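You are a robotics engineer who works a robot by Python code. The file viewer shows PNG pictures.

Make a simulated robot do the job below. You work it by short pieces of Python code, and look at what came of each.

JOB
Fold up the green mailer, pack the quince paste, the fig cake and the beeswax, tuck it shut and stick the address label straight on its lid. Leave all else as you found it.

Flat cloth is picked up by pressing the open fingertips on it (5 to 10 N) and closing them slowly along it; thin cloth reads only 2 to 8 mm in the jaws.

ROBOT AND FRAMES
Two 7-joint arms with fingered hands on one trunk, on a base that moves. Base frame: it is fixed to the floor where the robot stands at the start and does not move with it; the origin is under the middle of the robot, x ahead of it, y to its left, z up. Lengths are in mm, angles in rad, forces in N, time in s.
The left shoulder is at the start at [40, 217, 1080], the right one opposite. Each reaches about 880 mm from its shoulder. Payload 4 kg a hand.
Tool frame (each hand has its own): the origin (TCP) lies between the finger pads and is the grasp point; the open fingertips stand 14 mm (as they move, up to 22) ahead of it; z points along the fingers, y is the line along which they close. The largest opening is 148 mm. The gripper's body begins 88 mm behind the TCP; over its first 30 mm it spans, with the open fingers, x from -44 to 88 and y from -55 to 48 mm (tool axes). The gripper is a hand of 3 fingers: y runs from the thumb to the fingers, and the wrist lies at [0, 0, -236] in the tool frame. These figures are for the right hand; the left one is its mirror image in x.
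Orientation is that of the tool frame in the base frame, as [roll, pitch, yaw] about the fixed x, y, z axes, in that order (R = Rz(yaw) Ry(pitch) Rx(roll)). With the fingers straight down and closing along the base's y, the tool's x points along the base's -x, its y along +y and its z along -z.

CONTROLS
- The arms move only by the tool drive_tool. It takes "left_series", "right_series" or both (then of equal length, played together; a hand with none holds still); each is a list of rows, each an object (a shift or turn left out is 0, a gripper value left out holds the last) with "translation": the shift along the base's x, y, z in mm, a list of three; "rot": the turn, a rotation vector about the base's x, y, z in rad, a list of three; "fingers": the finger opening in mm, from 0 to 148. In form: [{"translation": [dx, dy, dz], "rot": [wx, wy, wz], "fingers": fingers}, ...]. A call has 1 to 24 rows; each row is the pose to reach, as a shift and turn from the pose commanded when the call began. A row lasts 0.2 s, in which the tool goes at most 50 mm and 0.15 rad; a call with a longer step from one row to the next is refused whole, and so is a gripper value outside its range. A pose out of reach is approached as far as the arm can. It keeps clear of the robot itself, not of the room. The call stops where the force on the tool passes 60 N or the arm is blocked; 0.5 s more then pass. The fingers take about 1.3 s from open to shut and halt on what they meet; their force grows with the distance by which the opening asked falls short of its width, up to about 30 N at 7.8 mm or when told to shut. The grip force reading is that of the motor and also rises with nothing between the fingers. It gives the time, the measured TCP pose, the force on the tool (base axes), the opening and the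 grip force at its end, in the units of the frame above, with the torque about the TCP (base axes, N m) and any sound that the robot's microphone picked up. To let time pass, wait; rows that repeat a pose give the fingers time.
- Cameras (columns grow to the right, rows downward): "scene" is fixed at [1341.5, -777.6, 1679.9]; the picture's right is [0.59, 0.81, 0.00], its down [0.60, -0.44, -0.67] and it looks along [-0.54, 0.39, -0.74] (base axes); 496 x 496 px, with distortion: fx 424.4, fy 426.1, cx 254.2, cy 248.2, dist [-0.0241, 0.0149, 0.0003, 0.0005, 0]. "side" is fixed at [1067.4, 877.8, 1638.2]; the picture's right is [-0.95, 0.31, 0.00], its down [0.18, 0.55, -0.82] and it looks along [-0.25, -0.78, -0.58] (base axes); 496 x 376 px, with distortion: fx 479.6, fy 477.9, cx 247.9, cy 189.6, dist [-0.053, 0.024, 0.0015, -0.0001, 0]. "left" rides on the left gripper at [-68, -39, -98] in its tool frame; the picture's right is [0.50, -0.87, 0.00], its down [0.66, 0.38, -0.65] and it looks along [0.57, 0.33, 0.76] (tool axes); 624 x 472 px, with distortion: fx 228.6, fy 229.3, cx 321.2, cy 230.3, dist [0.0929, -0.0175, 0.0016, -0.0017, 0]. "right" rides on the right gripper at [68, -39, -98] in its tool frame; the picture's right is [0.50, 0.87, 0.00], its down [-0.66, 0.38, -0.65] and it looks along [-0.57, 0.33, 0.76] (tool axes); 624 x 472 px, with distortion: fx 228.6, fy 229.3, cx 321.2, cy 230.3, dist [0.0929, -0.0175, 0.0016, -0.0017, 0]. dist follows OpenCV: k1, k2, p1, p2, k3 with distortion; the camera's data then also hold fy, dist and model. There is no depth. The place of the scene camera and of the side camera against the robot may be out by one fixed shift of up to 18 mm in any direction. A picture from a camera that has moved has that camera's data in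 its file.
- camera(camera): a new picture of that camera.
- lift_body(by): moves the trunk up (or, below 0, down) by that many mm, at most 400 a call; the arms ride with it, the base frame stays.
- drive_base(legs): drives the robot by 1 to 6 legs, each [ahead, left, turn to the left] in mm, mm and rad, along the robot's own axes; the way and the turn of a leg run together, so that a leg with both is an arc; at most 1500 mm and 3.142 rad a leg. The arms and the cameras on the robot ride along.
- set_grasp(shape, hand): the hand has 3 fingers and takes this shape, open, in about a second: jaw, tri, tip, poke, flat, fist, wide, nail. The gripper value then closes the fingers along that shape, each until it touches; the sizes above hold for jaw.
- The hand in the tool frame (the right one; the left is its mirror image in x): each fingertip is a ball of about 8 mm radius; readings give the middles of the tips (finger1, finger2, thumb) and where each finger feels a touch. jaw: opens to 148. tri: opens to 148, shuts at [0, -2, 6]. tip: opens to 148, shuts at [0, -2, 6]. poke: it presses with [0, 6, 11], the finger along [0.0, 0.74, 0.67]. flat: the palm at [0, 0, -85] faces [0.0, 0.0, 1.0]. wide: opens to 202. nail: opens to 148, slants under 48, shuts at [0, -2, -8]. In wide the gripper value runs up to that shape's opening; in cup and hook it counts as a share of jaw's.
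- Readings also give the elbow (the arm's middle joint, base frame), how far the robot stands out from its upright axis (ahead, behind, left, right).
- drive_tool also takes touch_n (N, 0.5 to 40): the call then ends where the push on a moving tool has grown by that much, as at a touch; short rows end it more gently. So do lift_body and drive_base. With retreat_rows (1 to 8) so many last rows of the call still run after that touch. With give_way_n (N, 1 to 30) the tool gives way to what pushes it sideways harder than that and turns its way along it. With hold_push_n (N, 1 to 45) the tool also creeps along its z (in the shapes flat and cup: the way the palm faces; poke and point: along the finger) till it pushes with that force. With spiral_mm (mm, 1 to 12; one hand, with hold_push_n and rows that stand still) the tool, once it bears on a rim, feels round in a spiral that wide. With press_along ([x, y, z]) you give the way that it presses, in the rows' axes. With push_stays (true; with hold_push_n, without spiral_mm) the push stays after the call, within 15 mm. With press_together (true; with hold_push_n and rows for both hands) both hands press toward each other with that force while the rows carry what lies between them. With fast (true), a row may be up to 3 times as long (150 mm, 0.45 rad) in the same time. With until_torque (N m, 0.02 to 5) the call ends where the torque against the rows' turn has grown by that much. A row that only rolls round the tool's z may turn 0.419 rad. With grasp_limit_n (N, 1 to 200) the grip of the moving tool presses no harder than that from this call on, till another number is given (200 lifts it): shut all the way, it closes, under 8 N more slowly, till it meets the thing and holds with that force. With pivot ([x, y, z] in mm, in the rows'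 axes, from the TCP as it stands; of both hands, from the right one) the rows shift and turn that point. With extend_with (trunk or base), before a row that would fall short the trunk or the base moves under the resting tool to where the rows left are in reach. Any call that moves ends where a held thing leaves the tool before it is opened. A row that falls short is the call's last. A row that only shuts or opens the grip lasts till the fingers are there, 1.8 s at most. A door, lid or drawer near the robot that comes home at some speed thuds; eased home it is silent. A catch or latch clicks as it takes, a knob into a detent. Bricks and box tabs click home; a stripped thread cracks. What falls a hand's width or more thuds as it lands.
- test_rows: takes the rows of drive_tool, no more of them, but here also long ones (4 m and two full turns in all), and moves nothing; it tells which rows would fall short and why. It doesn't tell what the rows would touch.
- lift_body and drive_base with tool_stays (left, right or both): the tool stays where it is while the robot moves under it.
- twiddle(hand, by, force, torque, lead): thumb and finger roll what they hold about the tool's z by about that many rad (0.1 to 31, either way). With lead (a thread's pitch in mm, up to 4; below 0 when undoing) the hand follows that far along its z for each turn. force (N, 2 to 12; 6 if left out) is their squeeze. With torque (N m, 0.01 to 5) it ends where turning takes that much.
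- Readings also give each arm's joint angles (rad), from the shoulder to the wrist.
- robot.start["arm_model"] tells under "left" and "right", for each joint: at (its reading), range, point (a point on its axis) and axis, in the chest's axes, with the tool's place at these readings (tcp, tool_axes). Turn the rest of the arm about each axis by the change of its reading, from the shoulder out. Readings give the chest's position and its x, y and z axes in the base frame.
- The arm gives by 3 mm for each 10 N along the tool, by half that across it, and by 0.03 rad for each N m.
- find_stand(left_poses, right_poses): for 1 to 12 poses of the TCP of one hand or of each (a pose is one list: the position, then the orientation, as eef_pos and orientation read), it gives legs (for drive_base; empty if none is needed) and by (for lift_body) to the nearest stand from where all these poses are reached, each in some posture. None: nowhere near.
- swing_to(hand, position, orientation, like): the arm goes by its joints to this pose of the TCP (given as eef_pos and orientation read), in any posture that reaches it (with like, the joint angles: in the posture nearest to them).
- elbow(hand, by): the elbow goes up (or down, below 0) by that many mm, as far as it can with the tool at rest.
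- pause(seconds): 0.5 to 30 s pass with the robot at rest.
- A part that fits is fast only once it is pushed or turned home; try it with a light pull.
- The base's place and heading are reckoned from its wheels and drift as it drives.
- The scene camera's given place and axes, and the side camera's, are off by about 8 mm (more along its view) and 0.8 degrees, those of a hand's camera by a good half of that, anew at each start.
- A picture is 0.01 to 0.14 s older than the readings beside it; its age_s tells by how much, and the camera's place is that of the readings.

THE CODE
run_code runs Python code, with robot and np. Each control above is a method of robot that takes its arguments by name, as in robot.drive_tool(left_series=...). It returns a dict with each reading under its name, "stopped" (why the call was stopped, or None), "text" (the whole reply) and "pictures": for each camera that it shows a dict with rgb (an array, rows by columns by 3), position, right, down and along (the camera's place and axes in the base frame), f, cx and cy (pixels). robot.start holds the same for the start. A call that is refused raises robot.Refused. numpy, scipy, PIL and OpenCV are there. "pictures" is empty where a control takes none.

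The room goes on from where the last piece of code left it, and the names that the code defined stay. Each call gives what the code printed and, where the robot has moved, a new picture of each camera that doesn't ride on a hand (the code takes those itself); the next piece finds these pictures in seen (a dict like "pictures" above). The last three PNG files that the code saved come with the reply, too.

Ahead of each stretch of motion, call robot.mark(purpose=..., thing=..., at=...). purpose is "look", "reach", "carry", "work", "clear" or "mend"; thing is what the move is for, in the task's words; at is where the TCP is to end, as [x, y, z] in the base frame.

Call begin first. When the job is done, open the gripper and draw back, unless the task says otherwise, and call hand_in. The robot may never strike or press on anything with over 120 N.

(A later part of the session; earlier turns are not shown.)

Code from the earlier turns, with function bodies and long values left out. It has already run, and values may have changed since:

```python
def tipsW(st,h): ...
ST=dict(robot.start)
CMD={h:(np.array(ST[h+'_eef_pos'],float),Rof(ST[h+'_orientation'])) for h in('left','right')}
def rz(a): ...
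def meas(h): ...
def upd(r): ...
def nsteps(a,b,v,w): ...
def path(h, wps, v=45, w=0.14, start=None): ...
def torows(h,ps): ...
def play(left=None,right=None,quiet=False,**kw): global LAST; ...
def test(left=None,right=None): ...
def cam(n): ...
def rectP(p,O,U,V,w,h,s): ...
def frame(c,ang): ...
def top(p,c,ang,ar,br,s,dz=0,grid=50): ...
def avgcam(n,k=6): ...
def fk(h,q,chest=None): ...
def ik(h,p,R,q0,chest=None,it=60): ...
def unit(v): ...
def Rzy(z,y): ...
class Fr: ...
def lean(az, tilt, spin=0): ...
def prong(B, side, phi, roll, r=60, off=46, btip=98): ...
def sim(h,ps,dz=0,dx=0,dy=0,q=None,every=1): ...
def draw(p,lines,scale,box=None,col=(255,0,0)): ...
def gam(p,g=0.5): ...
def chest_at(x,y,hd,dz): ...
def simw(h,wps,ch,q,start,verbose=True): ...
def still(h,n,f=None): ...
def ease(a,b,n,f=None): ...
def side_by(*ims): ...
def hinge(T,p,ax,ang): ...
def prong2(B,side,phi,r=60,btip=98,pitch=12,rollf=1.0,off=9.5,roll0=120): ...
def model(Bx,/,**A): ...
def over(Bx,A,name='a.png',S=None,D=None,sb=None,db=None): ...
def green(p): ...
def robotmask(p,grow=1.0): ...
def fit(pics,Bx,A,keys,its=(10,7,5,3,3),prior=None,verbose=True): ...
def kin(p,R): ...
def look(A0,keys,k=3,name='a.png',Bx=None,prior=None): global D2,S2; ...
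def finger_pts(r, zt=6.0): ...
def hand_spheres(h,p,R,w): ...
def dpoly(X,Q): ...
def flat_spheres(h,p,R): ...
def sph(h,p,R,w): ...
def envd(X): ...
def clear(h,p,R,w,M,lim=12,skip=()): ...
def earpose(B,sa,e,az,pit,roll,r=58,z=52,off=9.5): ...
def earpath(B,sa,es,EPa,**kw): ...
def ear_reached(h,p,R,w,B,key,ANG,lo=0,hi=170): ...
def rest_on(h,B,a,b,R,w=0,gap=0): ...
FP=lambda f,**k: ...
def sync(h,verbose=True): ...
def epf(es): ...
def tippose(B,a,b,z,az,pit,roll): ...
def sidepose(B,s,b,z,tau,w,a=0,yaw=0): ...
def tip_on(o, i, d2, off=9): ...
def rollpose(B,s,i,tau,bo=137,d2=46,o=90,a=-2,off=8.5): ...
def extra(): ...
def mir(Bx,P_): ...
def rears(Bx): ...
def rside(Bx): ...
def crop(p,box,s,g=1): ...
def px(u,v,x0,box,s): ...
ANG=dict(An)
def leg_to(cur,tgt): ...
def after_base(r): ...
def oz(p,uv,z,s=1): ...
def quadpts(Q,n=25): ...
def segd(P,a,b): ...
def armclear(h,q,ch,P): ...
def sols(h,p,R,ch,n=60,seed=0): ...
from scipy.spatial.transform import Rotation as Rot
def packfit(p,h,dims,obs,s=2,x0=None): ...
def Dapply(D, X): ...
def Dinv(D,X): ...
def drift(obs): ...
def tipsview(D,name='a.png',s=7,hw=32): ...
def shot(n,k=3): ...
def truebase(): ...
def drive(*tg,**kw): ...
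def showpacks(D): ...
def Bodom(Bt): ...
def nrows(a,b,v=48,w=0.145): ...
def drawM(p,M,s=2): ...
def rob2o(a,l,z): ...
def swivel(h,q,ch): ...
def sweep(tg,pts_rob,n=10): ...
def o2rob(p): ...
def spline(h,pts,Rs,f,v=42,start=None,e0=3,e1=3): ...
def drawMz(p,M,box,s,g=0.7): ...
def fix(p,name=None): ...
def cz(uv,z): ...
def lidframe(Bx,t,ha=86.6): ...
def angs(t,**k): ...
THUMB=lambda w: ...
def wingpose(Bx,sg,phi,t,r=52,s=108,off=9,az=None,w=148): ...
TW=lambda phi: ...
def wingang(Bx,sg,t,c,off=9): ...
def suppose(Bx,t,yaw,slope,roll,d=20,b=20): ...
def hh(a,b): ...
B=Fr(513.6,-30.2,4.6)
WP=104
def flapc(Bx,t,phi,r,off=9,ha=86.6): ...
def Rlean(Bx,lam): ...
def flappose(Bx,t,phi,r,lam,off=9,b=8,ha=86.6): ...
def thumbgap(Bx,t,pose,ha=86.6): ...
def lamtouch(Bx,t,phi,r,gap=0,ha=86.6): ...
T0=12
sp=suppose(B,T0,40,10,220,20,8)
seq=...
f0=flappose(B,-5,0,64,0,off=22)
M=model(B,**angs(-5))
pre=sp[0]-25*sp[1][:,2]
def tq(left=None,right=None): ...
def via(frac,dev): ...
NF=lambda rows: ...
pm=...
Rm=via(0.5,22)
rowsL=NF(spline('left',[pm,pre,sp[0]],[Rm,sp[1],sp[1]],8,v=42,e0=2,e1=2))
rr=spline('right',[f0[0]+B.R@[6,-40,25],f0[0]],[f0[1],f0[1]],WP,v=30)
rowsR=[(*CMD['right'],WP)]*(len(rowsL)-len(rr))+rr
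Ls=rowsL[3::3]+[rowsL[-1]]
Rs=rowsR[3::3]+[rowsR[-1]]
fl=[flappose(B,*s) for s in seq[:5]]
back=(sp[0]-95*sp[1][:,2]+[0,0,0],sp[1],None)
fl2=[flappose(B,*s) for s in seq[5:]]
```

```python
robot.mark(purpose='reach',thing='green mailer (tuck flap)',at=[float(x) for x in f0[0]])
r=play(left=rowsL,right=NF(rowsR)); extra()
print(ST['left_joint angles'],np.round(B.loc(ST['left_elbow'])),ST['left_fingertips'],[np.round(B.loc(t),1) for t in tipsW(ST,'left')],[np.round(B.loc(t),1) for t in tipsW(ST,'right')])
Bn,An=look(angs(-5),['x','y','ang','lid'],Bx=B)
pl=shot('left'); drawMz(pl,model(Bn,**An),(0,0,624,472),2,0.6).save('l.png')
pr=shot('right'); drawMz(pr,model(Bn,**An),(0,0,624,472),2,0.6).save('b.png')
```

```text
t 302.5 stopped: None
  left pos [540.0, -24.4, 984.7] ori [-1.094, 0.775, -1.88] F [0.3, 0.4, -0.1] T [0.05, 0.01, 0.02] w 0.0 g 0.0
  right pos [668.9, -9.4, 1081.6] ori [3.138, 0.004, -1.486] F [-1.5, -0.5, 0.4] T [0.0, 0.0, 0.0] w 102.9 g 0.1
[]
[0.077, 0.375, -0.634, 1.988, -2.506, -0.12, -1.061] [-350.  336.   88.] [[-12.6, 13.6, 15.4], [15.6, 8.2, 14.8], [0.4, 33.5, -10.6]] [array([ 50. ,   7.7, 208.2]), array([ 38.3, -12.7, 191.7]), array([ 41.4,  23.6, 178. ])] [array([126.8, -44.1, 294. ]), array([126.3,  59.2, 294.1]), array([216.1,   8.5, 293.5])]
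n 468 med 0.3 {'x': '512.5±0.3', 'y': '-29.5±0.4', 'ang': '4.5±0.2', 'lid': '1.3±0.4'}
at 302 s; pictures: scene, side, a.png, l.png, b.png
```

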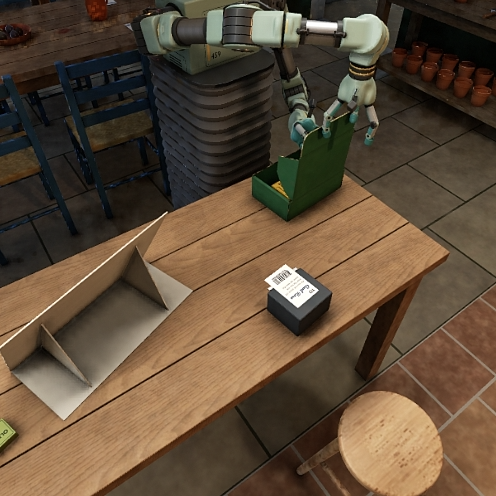

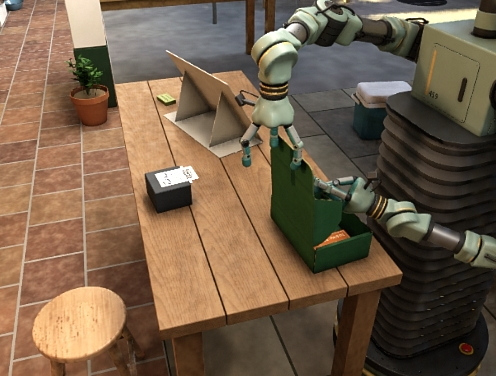

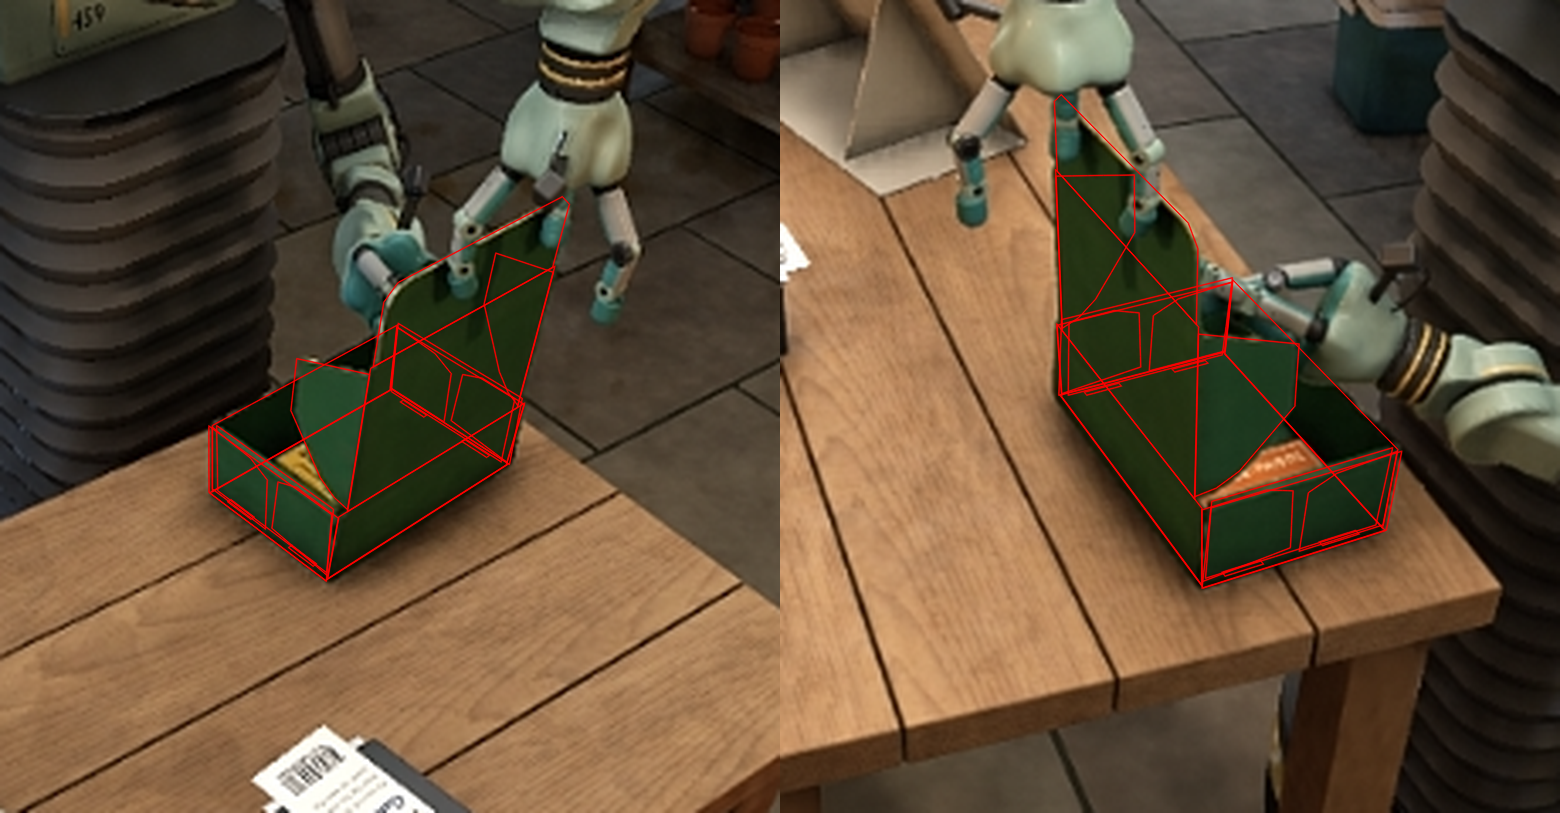

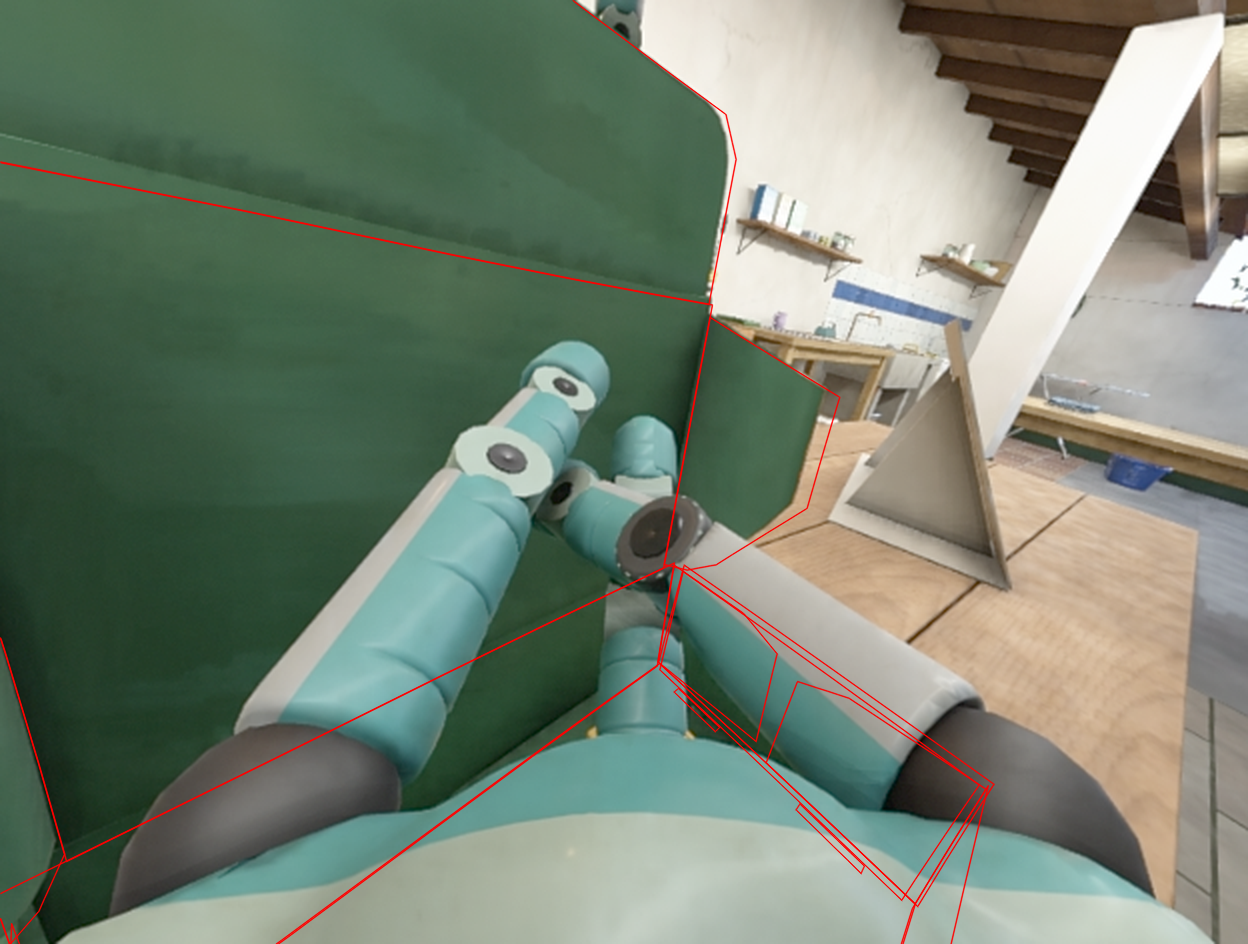

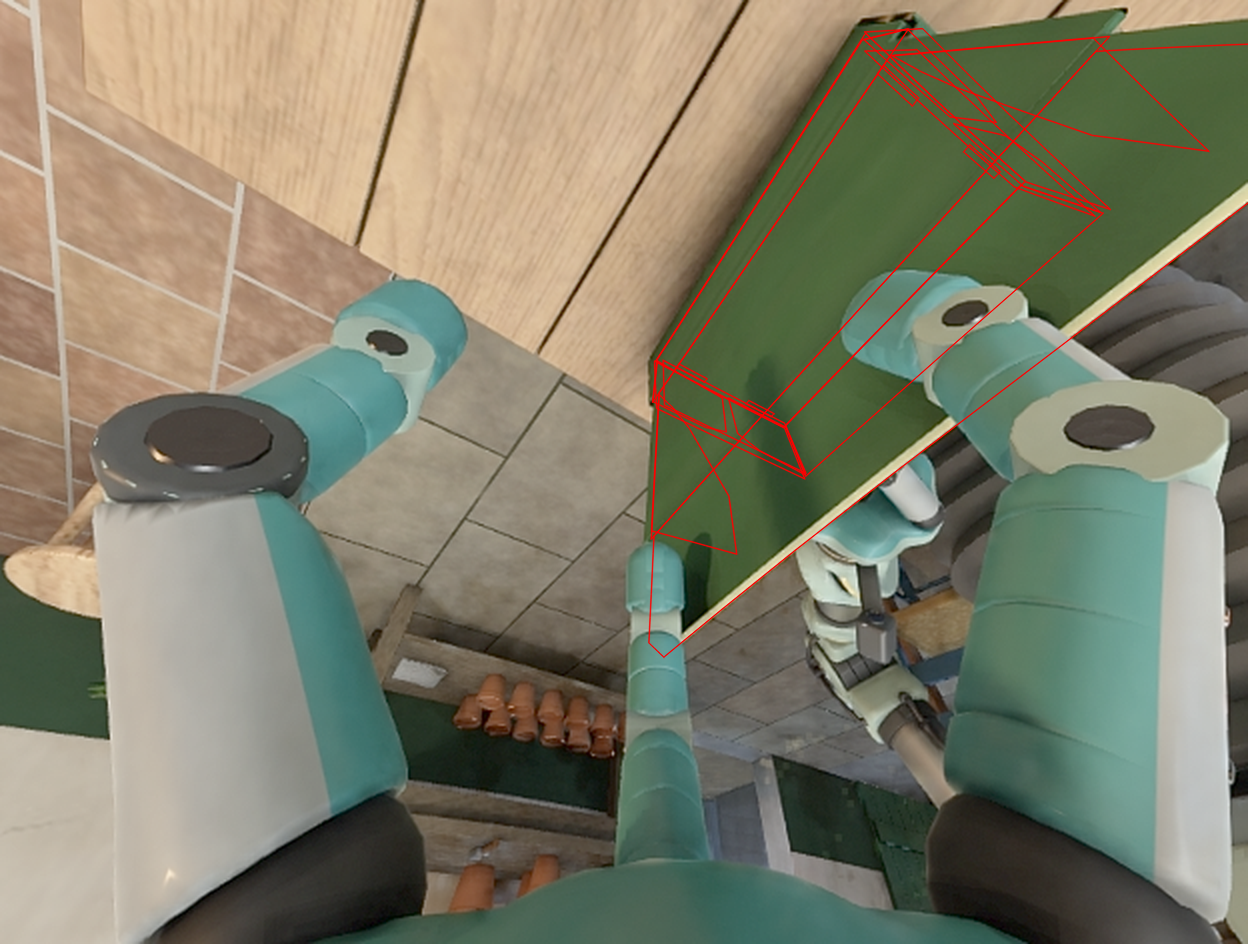

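```python
LL=157.5
robot.mark(purpose='work',thing='green mailer (tuck flap)',at=[float(x) for x in flappose(B,T0,88,55,-20)[0]])
s1=[(-5,0,63,0),(-1,2,63,0),(3,4,63,0),(7,6,63,0),(T0-1,8,63,0),(T0,14,62,-1),(T0,24,62,-3),(T0,35,61,-5),(T0,46,60,-8)]
r=play(right=NF([flappose(B,*s) for s in s1])); extra()
print('FL',B.R.T@np.array(ST['left_wrist_force']),'FR',B.R.T@np.array(ST['right_wrist_force']),[np.round(B.loc(t),1) for t in tipsW(ST,'left')],[np.round(B.loc(t),1) for t in tipsW(ST,'right')])
Bn,An=look(angs(T0,tuck=44),['x','y','ang','lid','tuck'],Bx=B); print(B.loc(Bn.c))
pl=shot('left'); drawMz(pl,model(Bn,**An),(0,0,624,472),2,0.6).save('l.png')
```

```text
t 304.8 stopped: None
  right pos [552.0, -20.2, 1054.8] ori [3.0, -0.005, -1.487] F [5.4, 0.3, 2.4] T [0.0, 0.04, 0.03] w 102.4 g 0.0
  > left_touch: [[-2.0, 11.8, 19.6], -, -]
  > right_touch: [[52.5, 33.9, 14.1], [-51.3, 34.2, 15.7], -]
[]
FL [-5.426  1.139 -1.5  ] FR [ 5.407 -0.134  2.4  ] [array([ 38.2,   1.2, 201.8]), array([ 36.6, -13.5, 190.4]), array([ 39.6,  22.8, 176.7])] [array([ 10.1, -45.1, 271.8]), array([  9.8,  57.5, 271. ]), array([ 97.3,   6.9, 258.5])]
n 461 med 0.76 {'x': '531.7±0.5', 'y': '-29.5±0.5', 'ang': '5.4±0.3', 'lid': '29.9±0.6', 'tuck': '15.1±4.0'}
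[18.106 -0.736  0.   ]
at 306 s; pictures: scene, side, a.png, l.png
```

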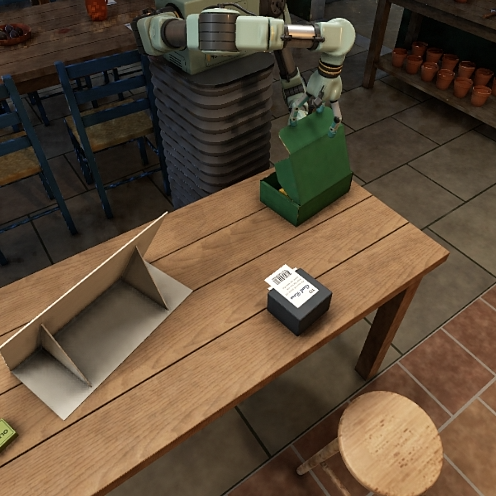

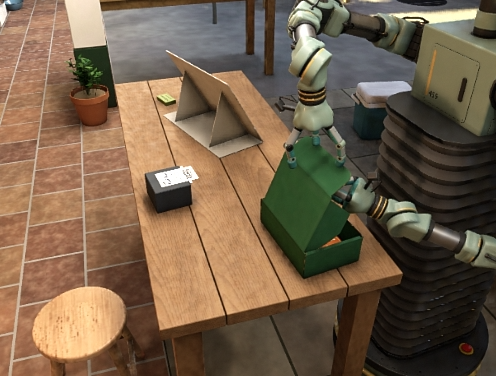

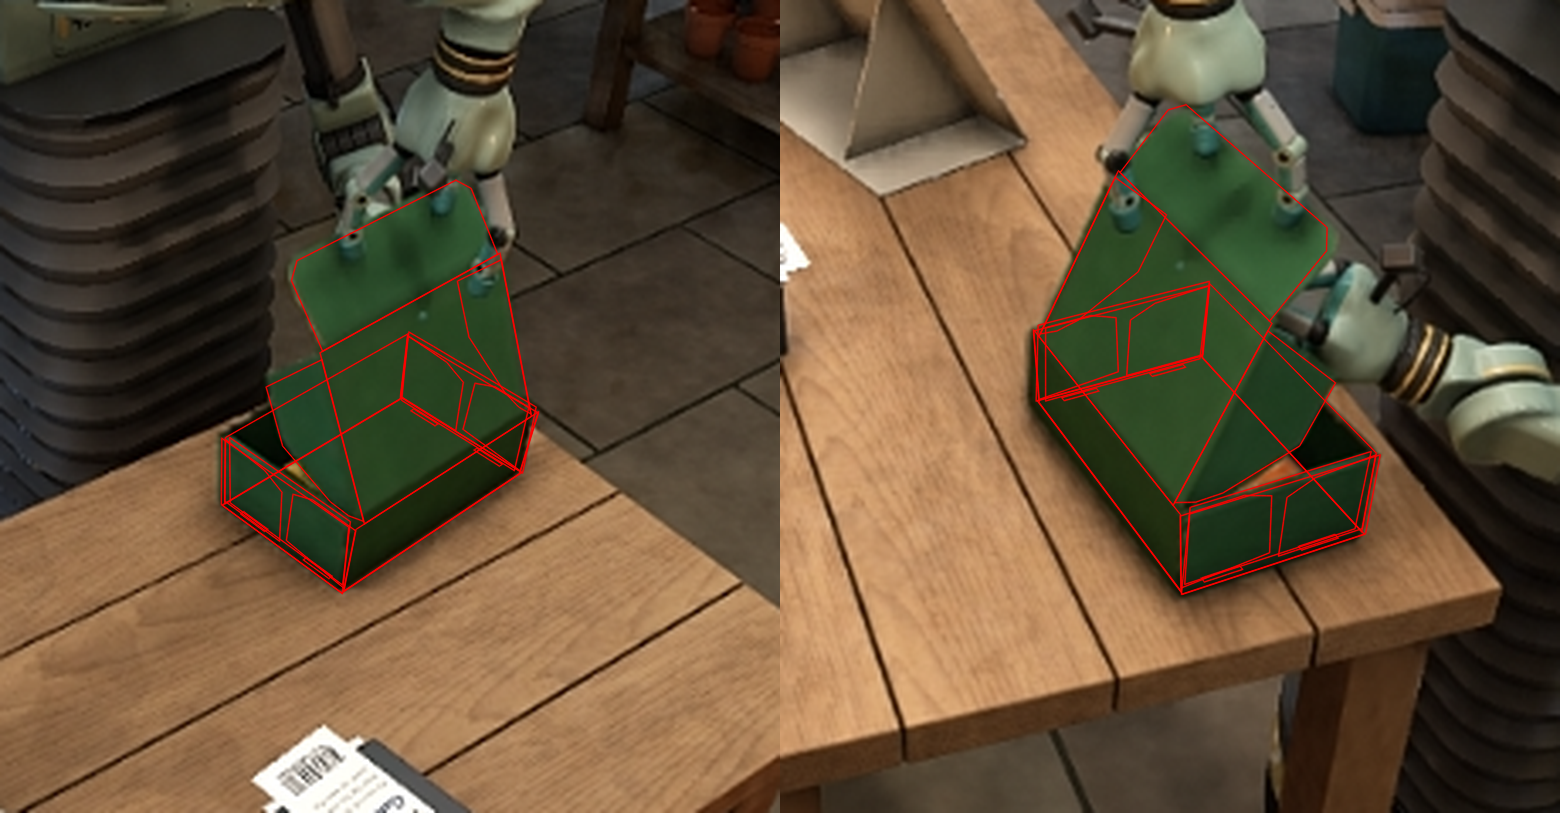

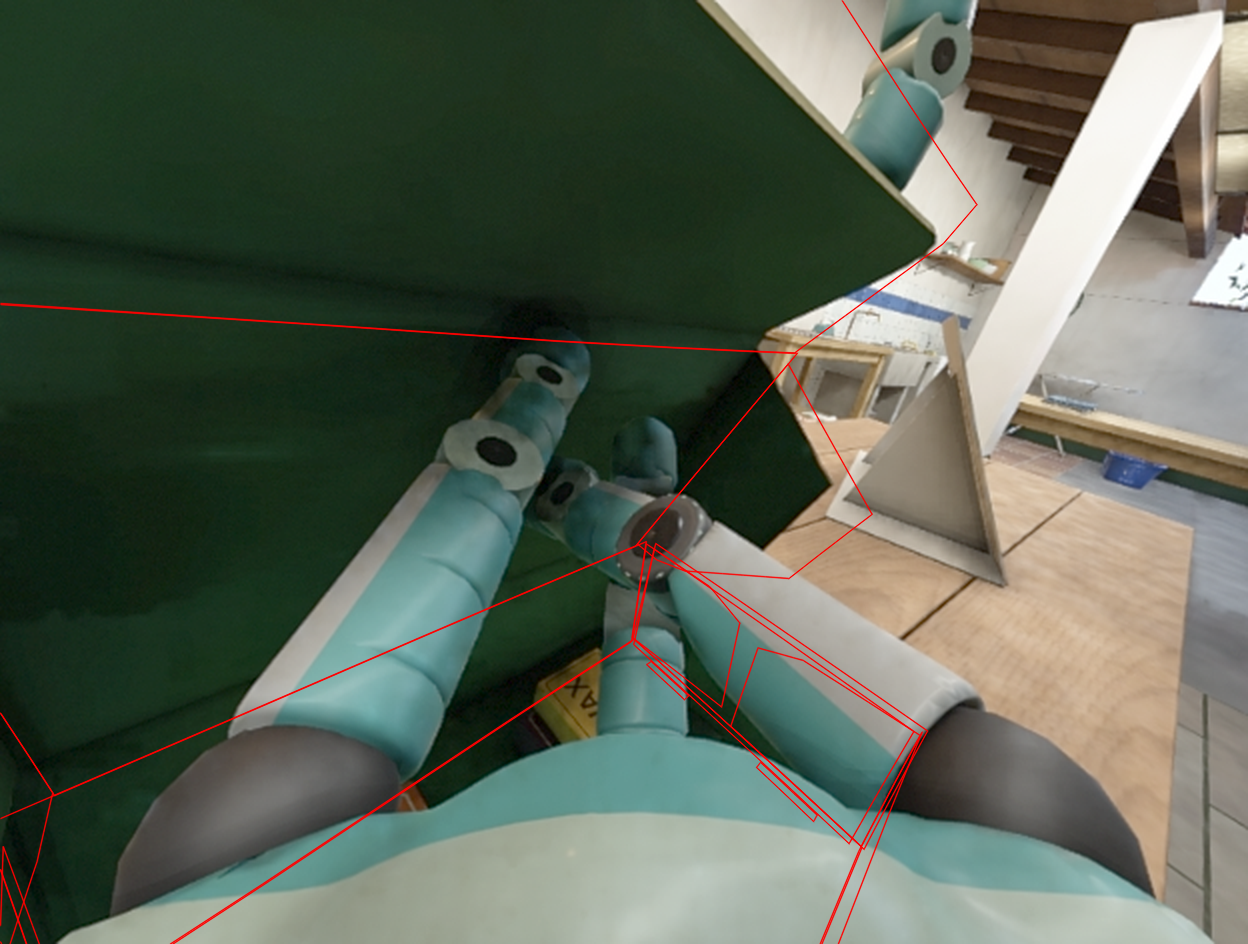

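```python
A0=angs(22,tuck=26,ry=0,dz=0)
Bn,An=look(A0,['x','y','ang','lid','tuck','ry','dz','B'],Bx=Fr(532,-29.5,5.2),k=6); print(B.loc(Bn.c),An)
drawMz(pl,model(Bn,**An),(0,0,624,472),2,0.6).save('l.png')
pr=shot('right'); drawMz(pr,model(Bn,**An),(0,0,624,472),2,0.6).save('b.png')
```

```text
n 487 med 0.27 {'x': '545.6±0.5', 'y': '-22.1±0.3', 'ang': '5.3±0.2', 'lid': '23.5±1.2', 'tuck': '32.9±2.3', 'ry': '0.0±0.6', 'dz': '0.8±0.5', 'B': '88.5±0.8'}
[32.502  5.498  0.   ] {'B': np.float64(88.5345882373715), 'lid': np.float64(23.494157225249893), 'ebL': 90, 'F': 90, 'efL': 90, 'oL': 90, 'iL': 180, 'ebR': 90, 'efR': 90, 'oR': 90, 'iR': 180, 'wL': 80, 'wR': 83, 'tuck': np.float64(32.89832440957648), 'ry': np.float64(0.032028658854209295), 'dz': np.float64(0.7644904874610727)}
at 306 s; pictures: a.png, l.png, b.png
```

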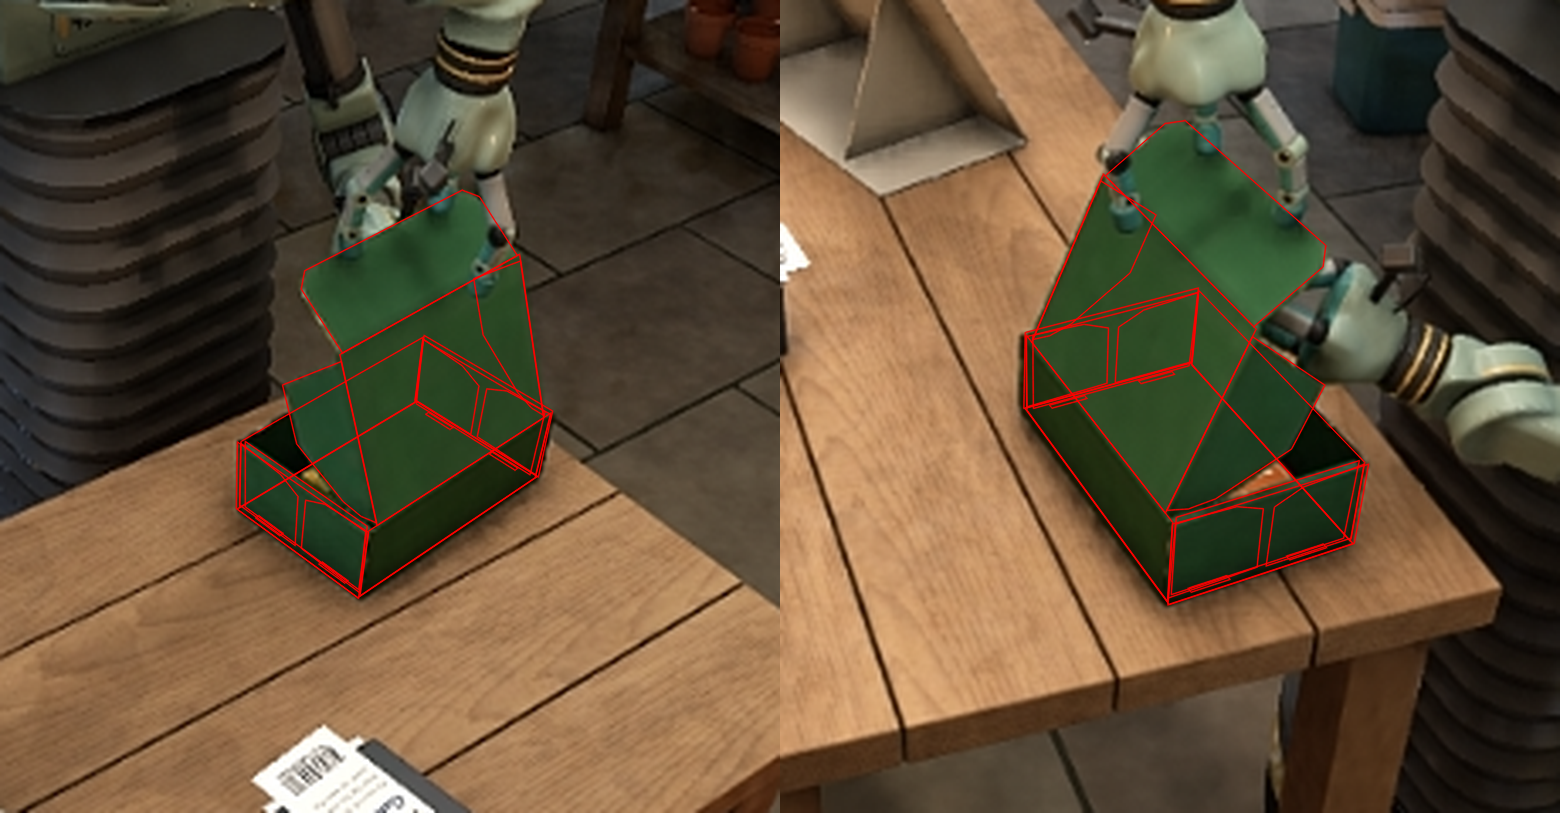

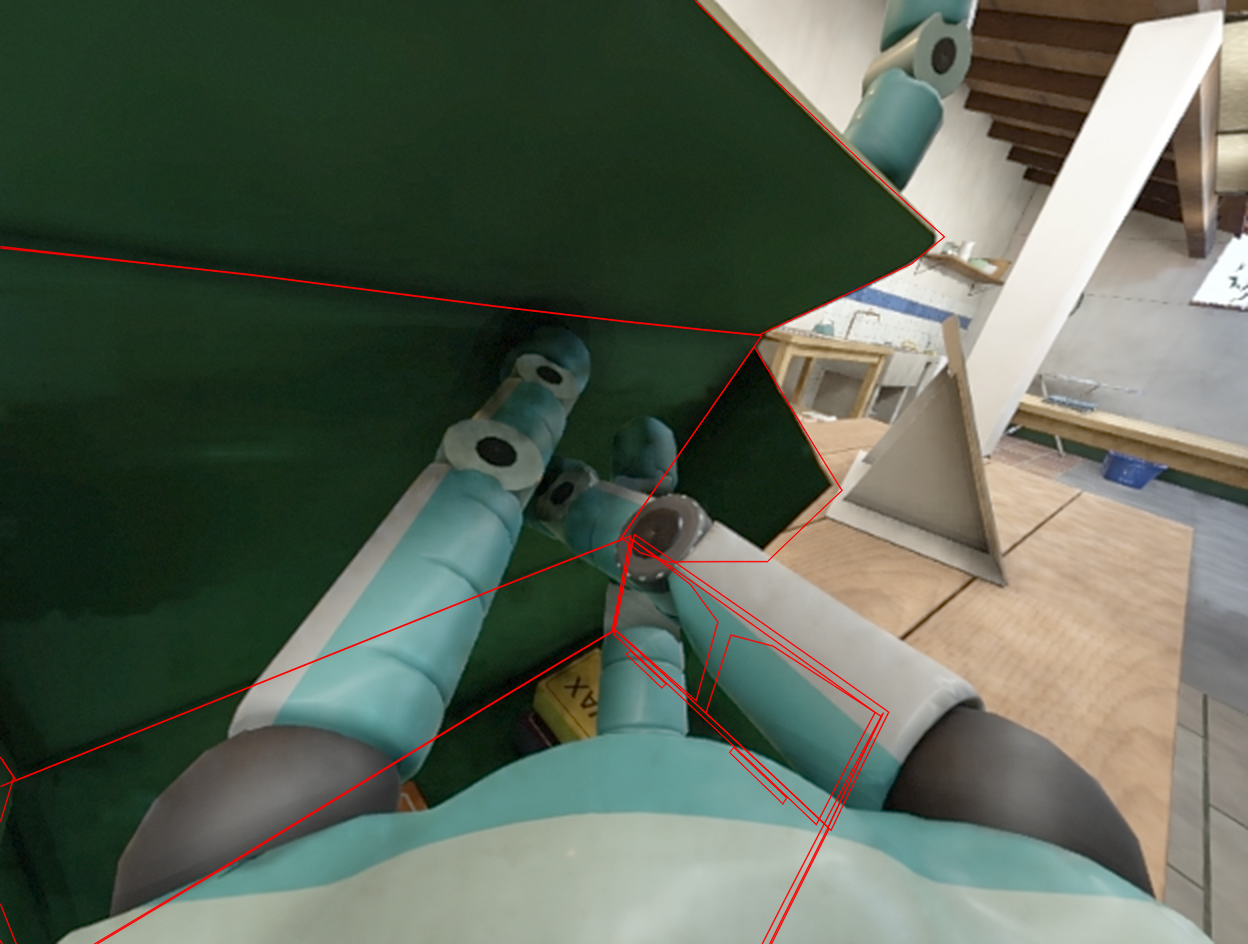

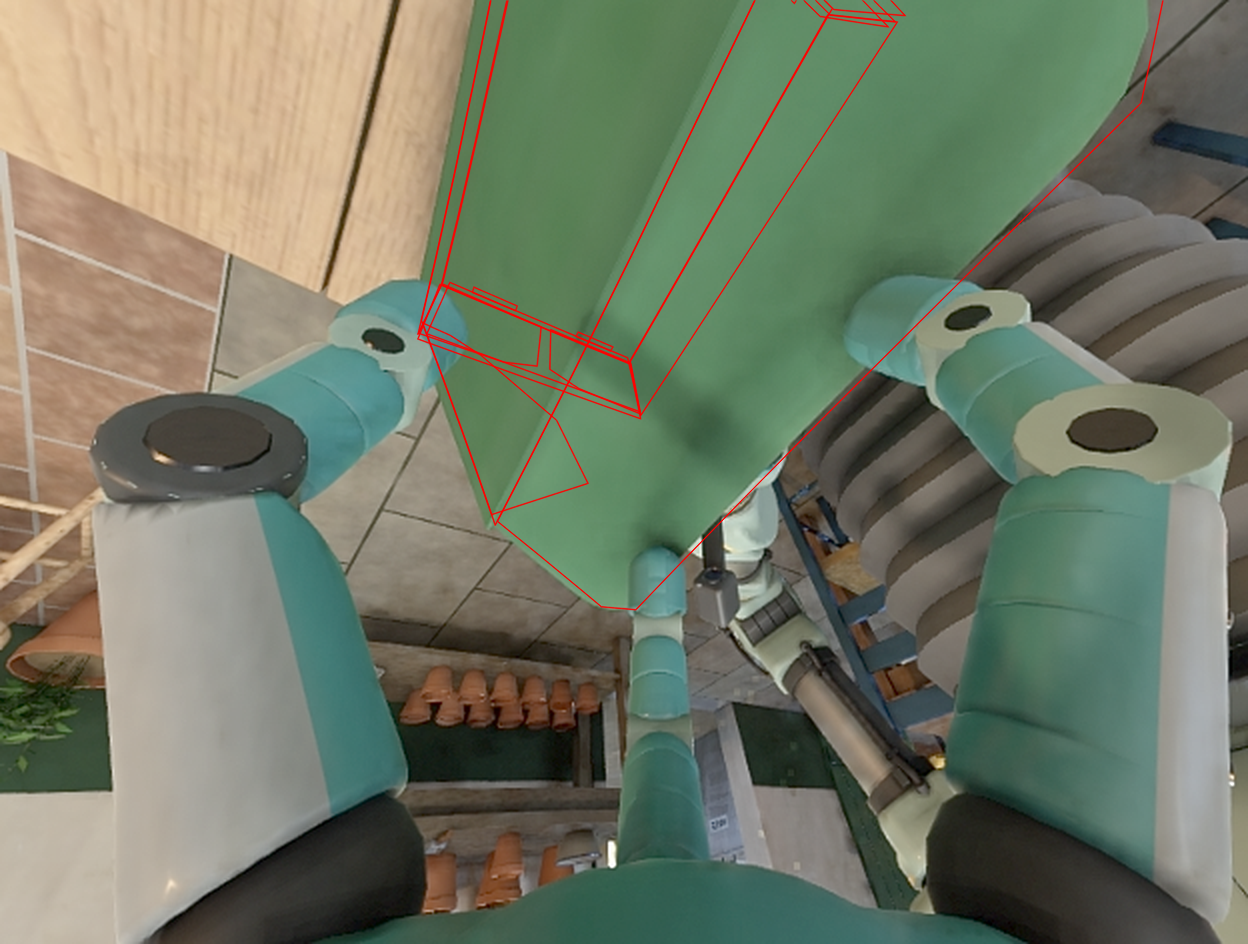

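```python
def state(A0,keys,Bx,k=4):
    rr=robot.camera(camera='left'); upd(rr)
    Bn,An=look(A0,keys,Bx=Bx,k=k)
    t=An['lid']-90+An['B']; ha=80+79*np.cos(np.radians(An['B']))
    H,th,n,bb=lidframe(Bn,t,ha); C=H+LL*th; f=np.radians(An.get('tuck',0)); fd=np.cos(f)*th+np.sin(f)*n; m=np.sin(f)*th-np.cos(f)*n
    print('time',ST['time_s'],'box',np.round(Bn.c[:2],1),round(Bn.ang,1),'t',round(t,1),'ha',round(ha,1),'tuck',round(An.get('tuck',0),1))
    for h in ('left','right'):
        print(' ',h,'F',np.round(Bn.R.T@np.array(ST[h+'_wrist_force']),1),'tips lid(s,n,b)',[np.round([(x-H)@th,(x-H)@n,(x-H)@bb],1).tolist() for x in tipsW(ST,h)])
    print('  right on flap (r,off)',[np.round([(x-C)@fd,(x-C)@m],1).tolist() for x in tipsW(ST,'right')[:2]],ST['right_fingertips'])
    return Bn,An,t,ha
LL=156.5
Bn,An,t_,ha=state({k:v for k,v in An.items() if k not in('ry','dz')},['x','y','ang','lid','tuck','B'],Bn)
```

```text
n 484 med 0.31 {'x': '545.2±0.3', 'y': '-22.0±0.4', 'ang': '5.2±0.2', 'lid': '24.3±1.2', 'tuck': '31.6±2.1', 'B': '87.9±0.7'}
time 304.8 box [545.2 -22. ] 5.2 t 22.2 ha 82.8 tuck 31.6
  left F [-5.4  1.2 -1.5] tips lid(s,n,b) [[143.0, 24.6, -4.5], [133.2, 30.5, -19.2], [119.2, 32.6, 17.1]]
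  right F [ 5.4 -0.2  2.4] tips lid(s,n,b) [[218.6, 24.5, -50.5], [217.7, 24.2, 52.1], [173.2, -51.6, 0.6]]
  right on flap (r,off) [[65.7, 11.6], [64.8, 11.4]] [[51.9, 28.6, 5.7], [-50.7, 28.6, 5.9], [0.1, -59.7, 6.2]]
at 306 s; pictures: a.png
```

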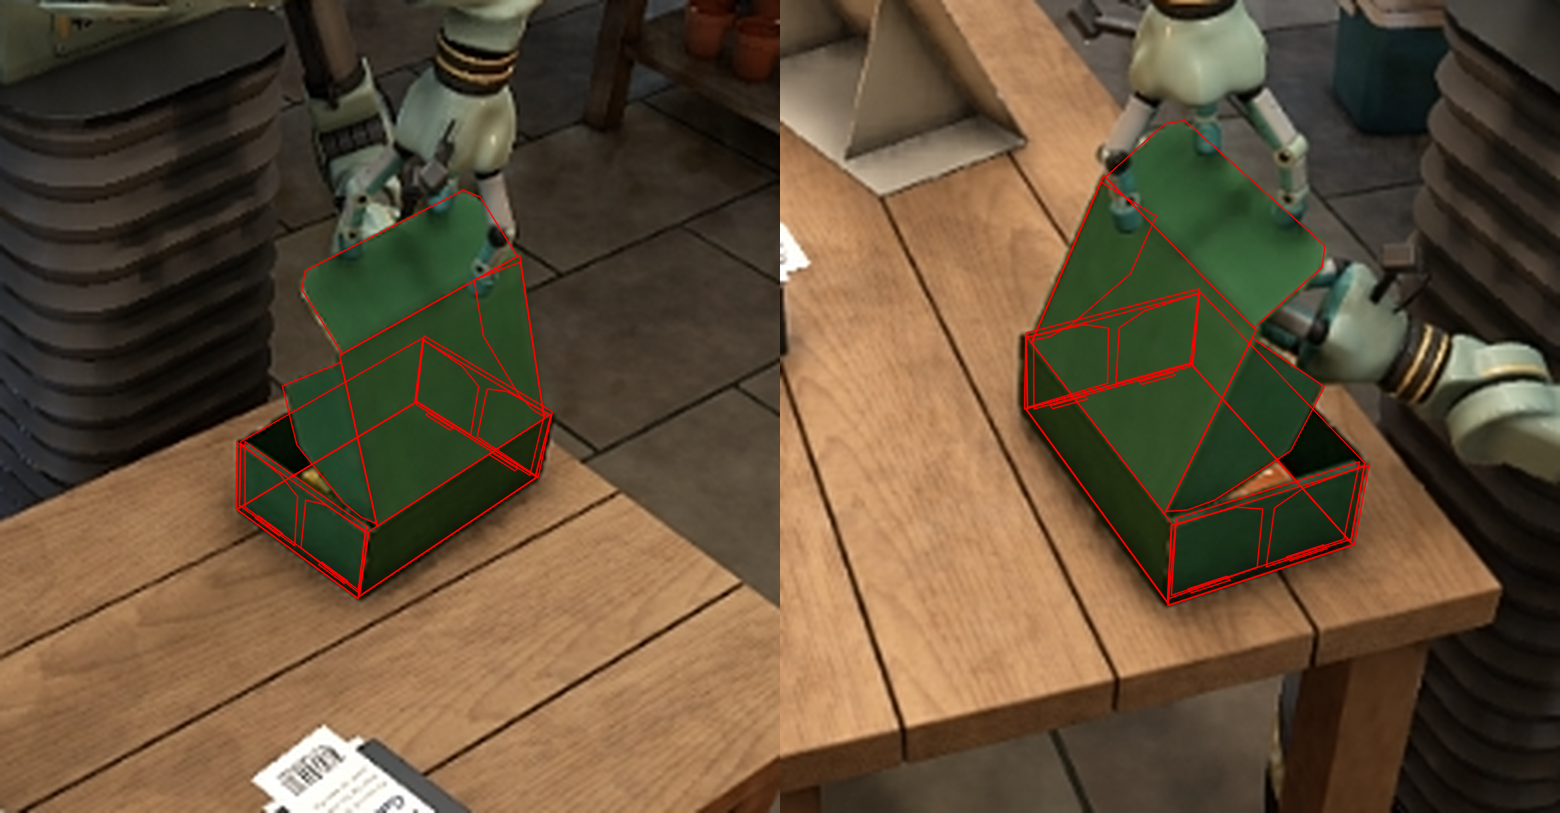

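```python
r=robot.pause(seconds=0.5); upd(r); print({k:v for k,v in r.items() if 'mean' in k or 'touch' in k or k=='heard'})
Bn,An,t_,ha=state(An,['x','y','ang','lid','tuck','B'],Bn)
print(ST['left_fingertips'])
pl=shot('left'); drawMz(pl,model(Bn,**An),(0,0,624,472),2,0.6).save('l.png')
```

```text
{'left_mean force': [-3.84, -1.4, -2.99], 'left_touch': [[-23.7, 17.8, 24.1], None, None], 'right_mean force': [2.98, 1.36, 2.93], 'right_touch': [[51.9, 36.7, 14.5], None, None]}
n 488 med 0.32 {'x': '545.4±0.3', 'y': '-21.9±0.4', 'ang': '5.1±0.2', 'lid': '24.1±1.2', 'tuck': '32.8±2.1', 'B': '87.9±0.7'}
time 306.6 box [545.4 -21.9] 5.1 t 22.0 ha 82.9 tuck 32.8
  left F [-3.6 -0.8 -2.9] tips lid(s,n,b) [[145.4, 10.9, 6.4], [132.5, 33.1, -19.8], [118.6, 35.2, 16.5]]
  right F [2.6 1.5 2.5] tips lid(s,n,b) [[220.6, 29.1, -49.9], [221.1, 29.3, 52.8], [174.9, -49.7, 1.3]]
  right on flap (r,off) [[69.6, 10.2], [70.2, 10.4]] [[51.7, 31.2, 6.5], [-51.0, 32.0, 5.8], [0.1, -59.7, 6.2]]
[[-20.2, 16.0, 15.5], [15.6, 8.2, 14.8], [0.4, 33.5, -10.6]]
at 307 s; pictures: scene, side, a.png, l.png
```

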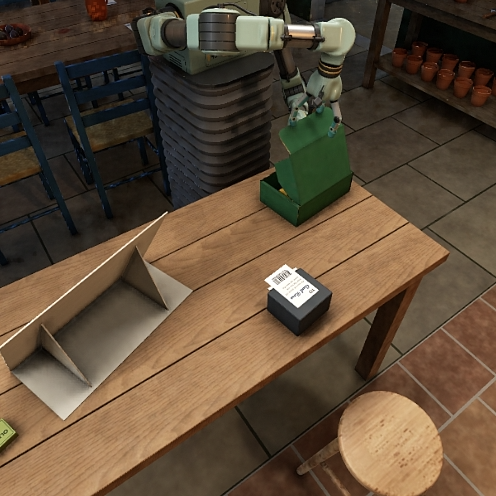

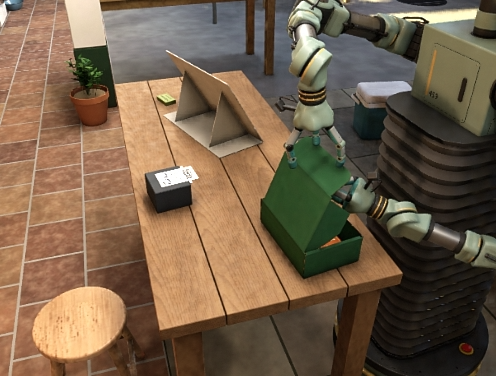

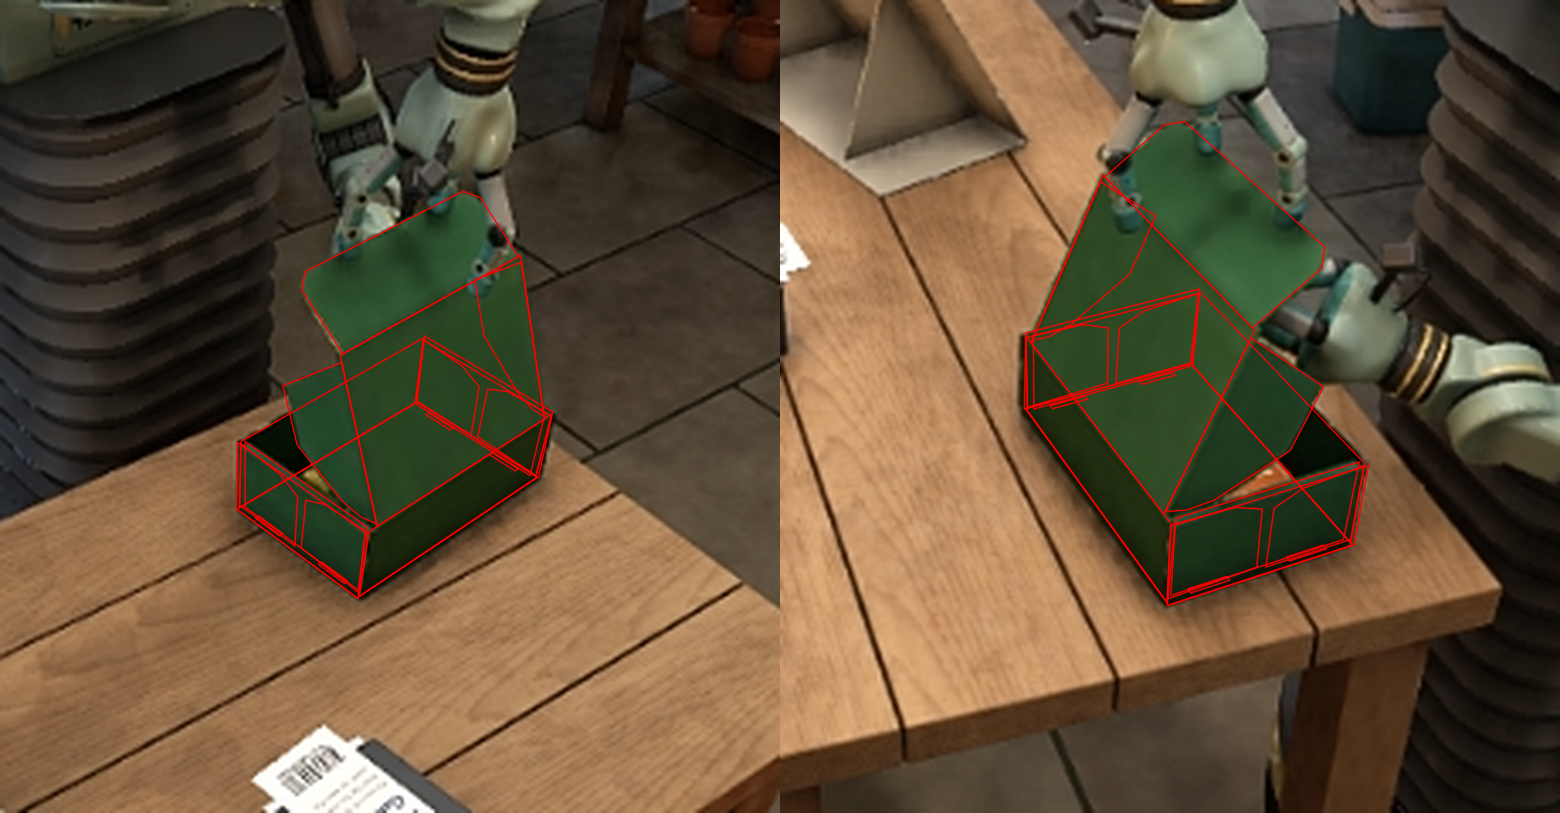

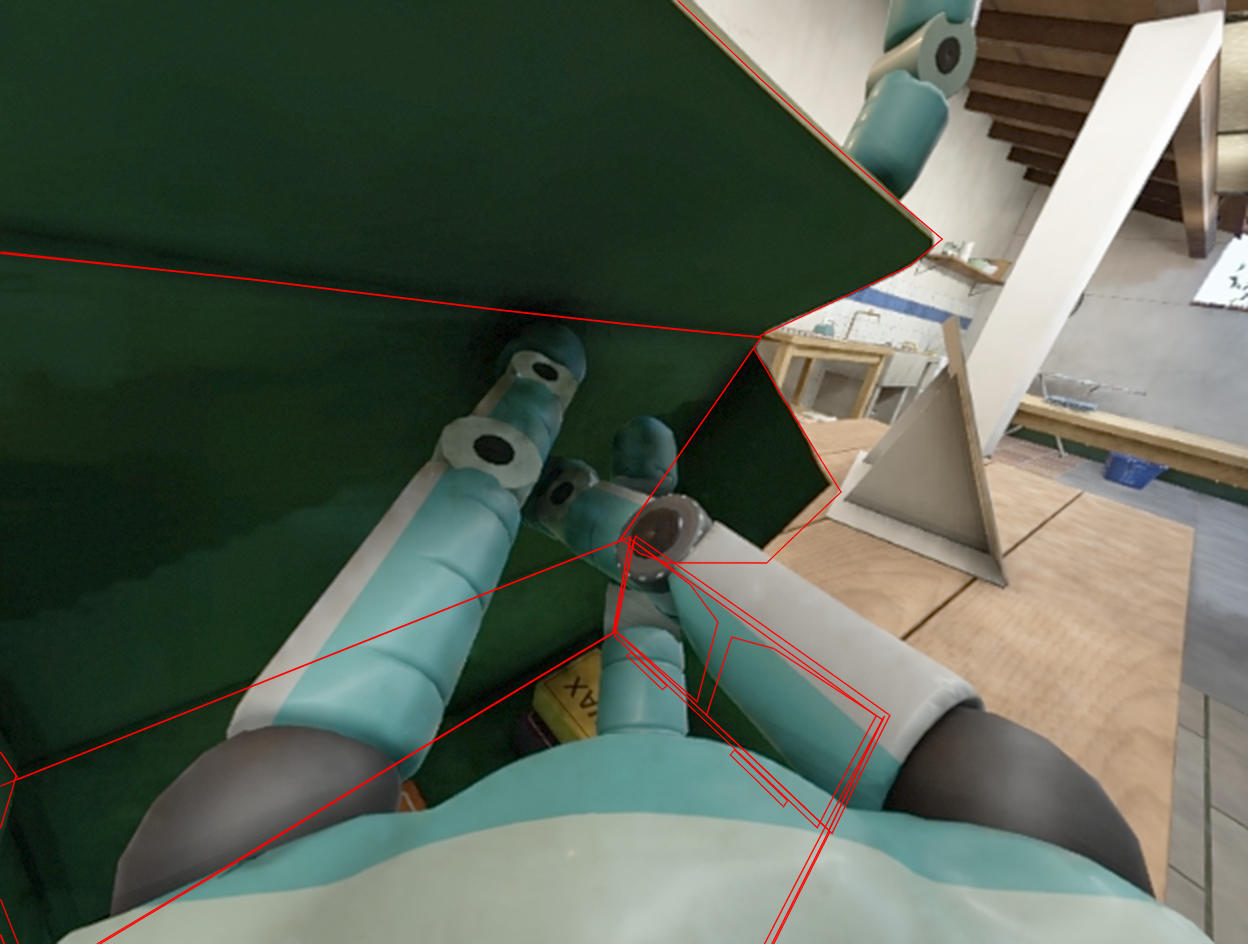

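```python
B=Bn; ANG['B']=88; HA=83
P=flappose(B,22,33,70,-8,off=10,b=2,ha=HA); print(np.round(B.loc(P[0]),1),np.round(B.loc(CMD['right'][0]),1),np.round(B.loc(meas('right')[0]),1))
s2=[(22,34,66,-8),(22,37,62,-8),(22,43,60,-9),(22,51,59,-10),(22,60,58,-11)]
r=play(right=NF([flappose(B,*s,b=2,ha=HA) for s in s2]+[flappose(B,*s2[-1],b=2,ha=HA)]*2)); extra()
Bn,An,t_,ha=state(angs(22,tuck=58),['x','y','ang','lid','tuck','B'],B); print(ST['left_fingertips'])
pl=shot('left'); drawMz(pl,model(Bn,**An),(0,0,624,472),2,0.6).save('l.png')
```

```text
[  3.3   2.  273.9] [  5.9   2.3 274. ] [  5.2   1.7 274.1]
t 308.6 stopped: None
  right pos [541.5, -20.3, 1022.6] ori [2.938, 0.0, -1.478] F [-0.7, -0.7, 5.2] T [0.05, 0.11, 0.0] w 104.4 g 0.1
  > left_touch: [[-14.5, 18.5, 23.8], -, -]
  > right_touch: [[58.0, 26.9, 14.6], [-57.6, 27.0, 13.9], -]
[]
n 492 med 0.32 {'x': '545.6±0.3', 'y': '-21.9±0.4', 'ang': '5.0±0.2', 'lid': '25.8±1.1', 'tuck': '55.7±1.3', 'B': '87.7±0.7'}
time 308.6 box [545.6 -21.9] 5.0 t 23.5 ha 83.2 tuck 55.7
  left F [-0.5 -0.2  0. ] tips lid(s,n,b) [[146.3, 8.3, 0.8], [134.5, 26.5, -20.2], [120.6, 29.0, 16.1]]
  right F [-0.8 -0.6  5.2] tips lid(s,n,b) [[197.0, 42.5, -51.2], [195.0, 42.9, 54.2], [144.1, -29.8, 2.1]]
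  right on flap (r,off) [[57.9, 9.4], [57.1, 7.6]] [[53.0, 30.2, 4.6], [-52.4, 28.8, 6.3], [0.1, -59.7, 6.2]]
[[-14.2, 13.0, 15.6], [15.6, 8.2, 14.8], [0.4, 33.5, -10.6]]
at 309 s; pictures: scene, side, a.png, l.png
```

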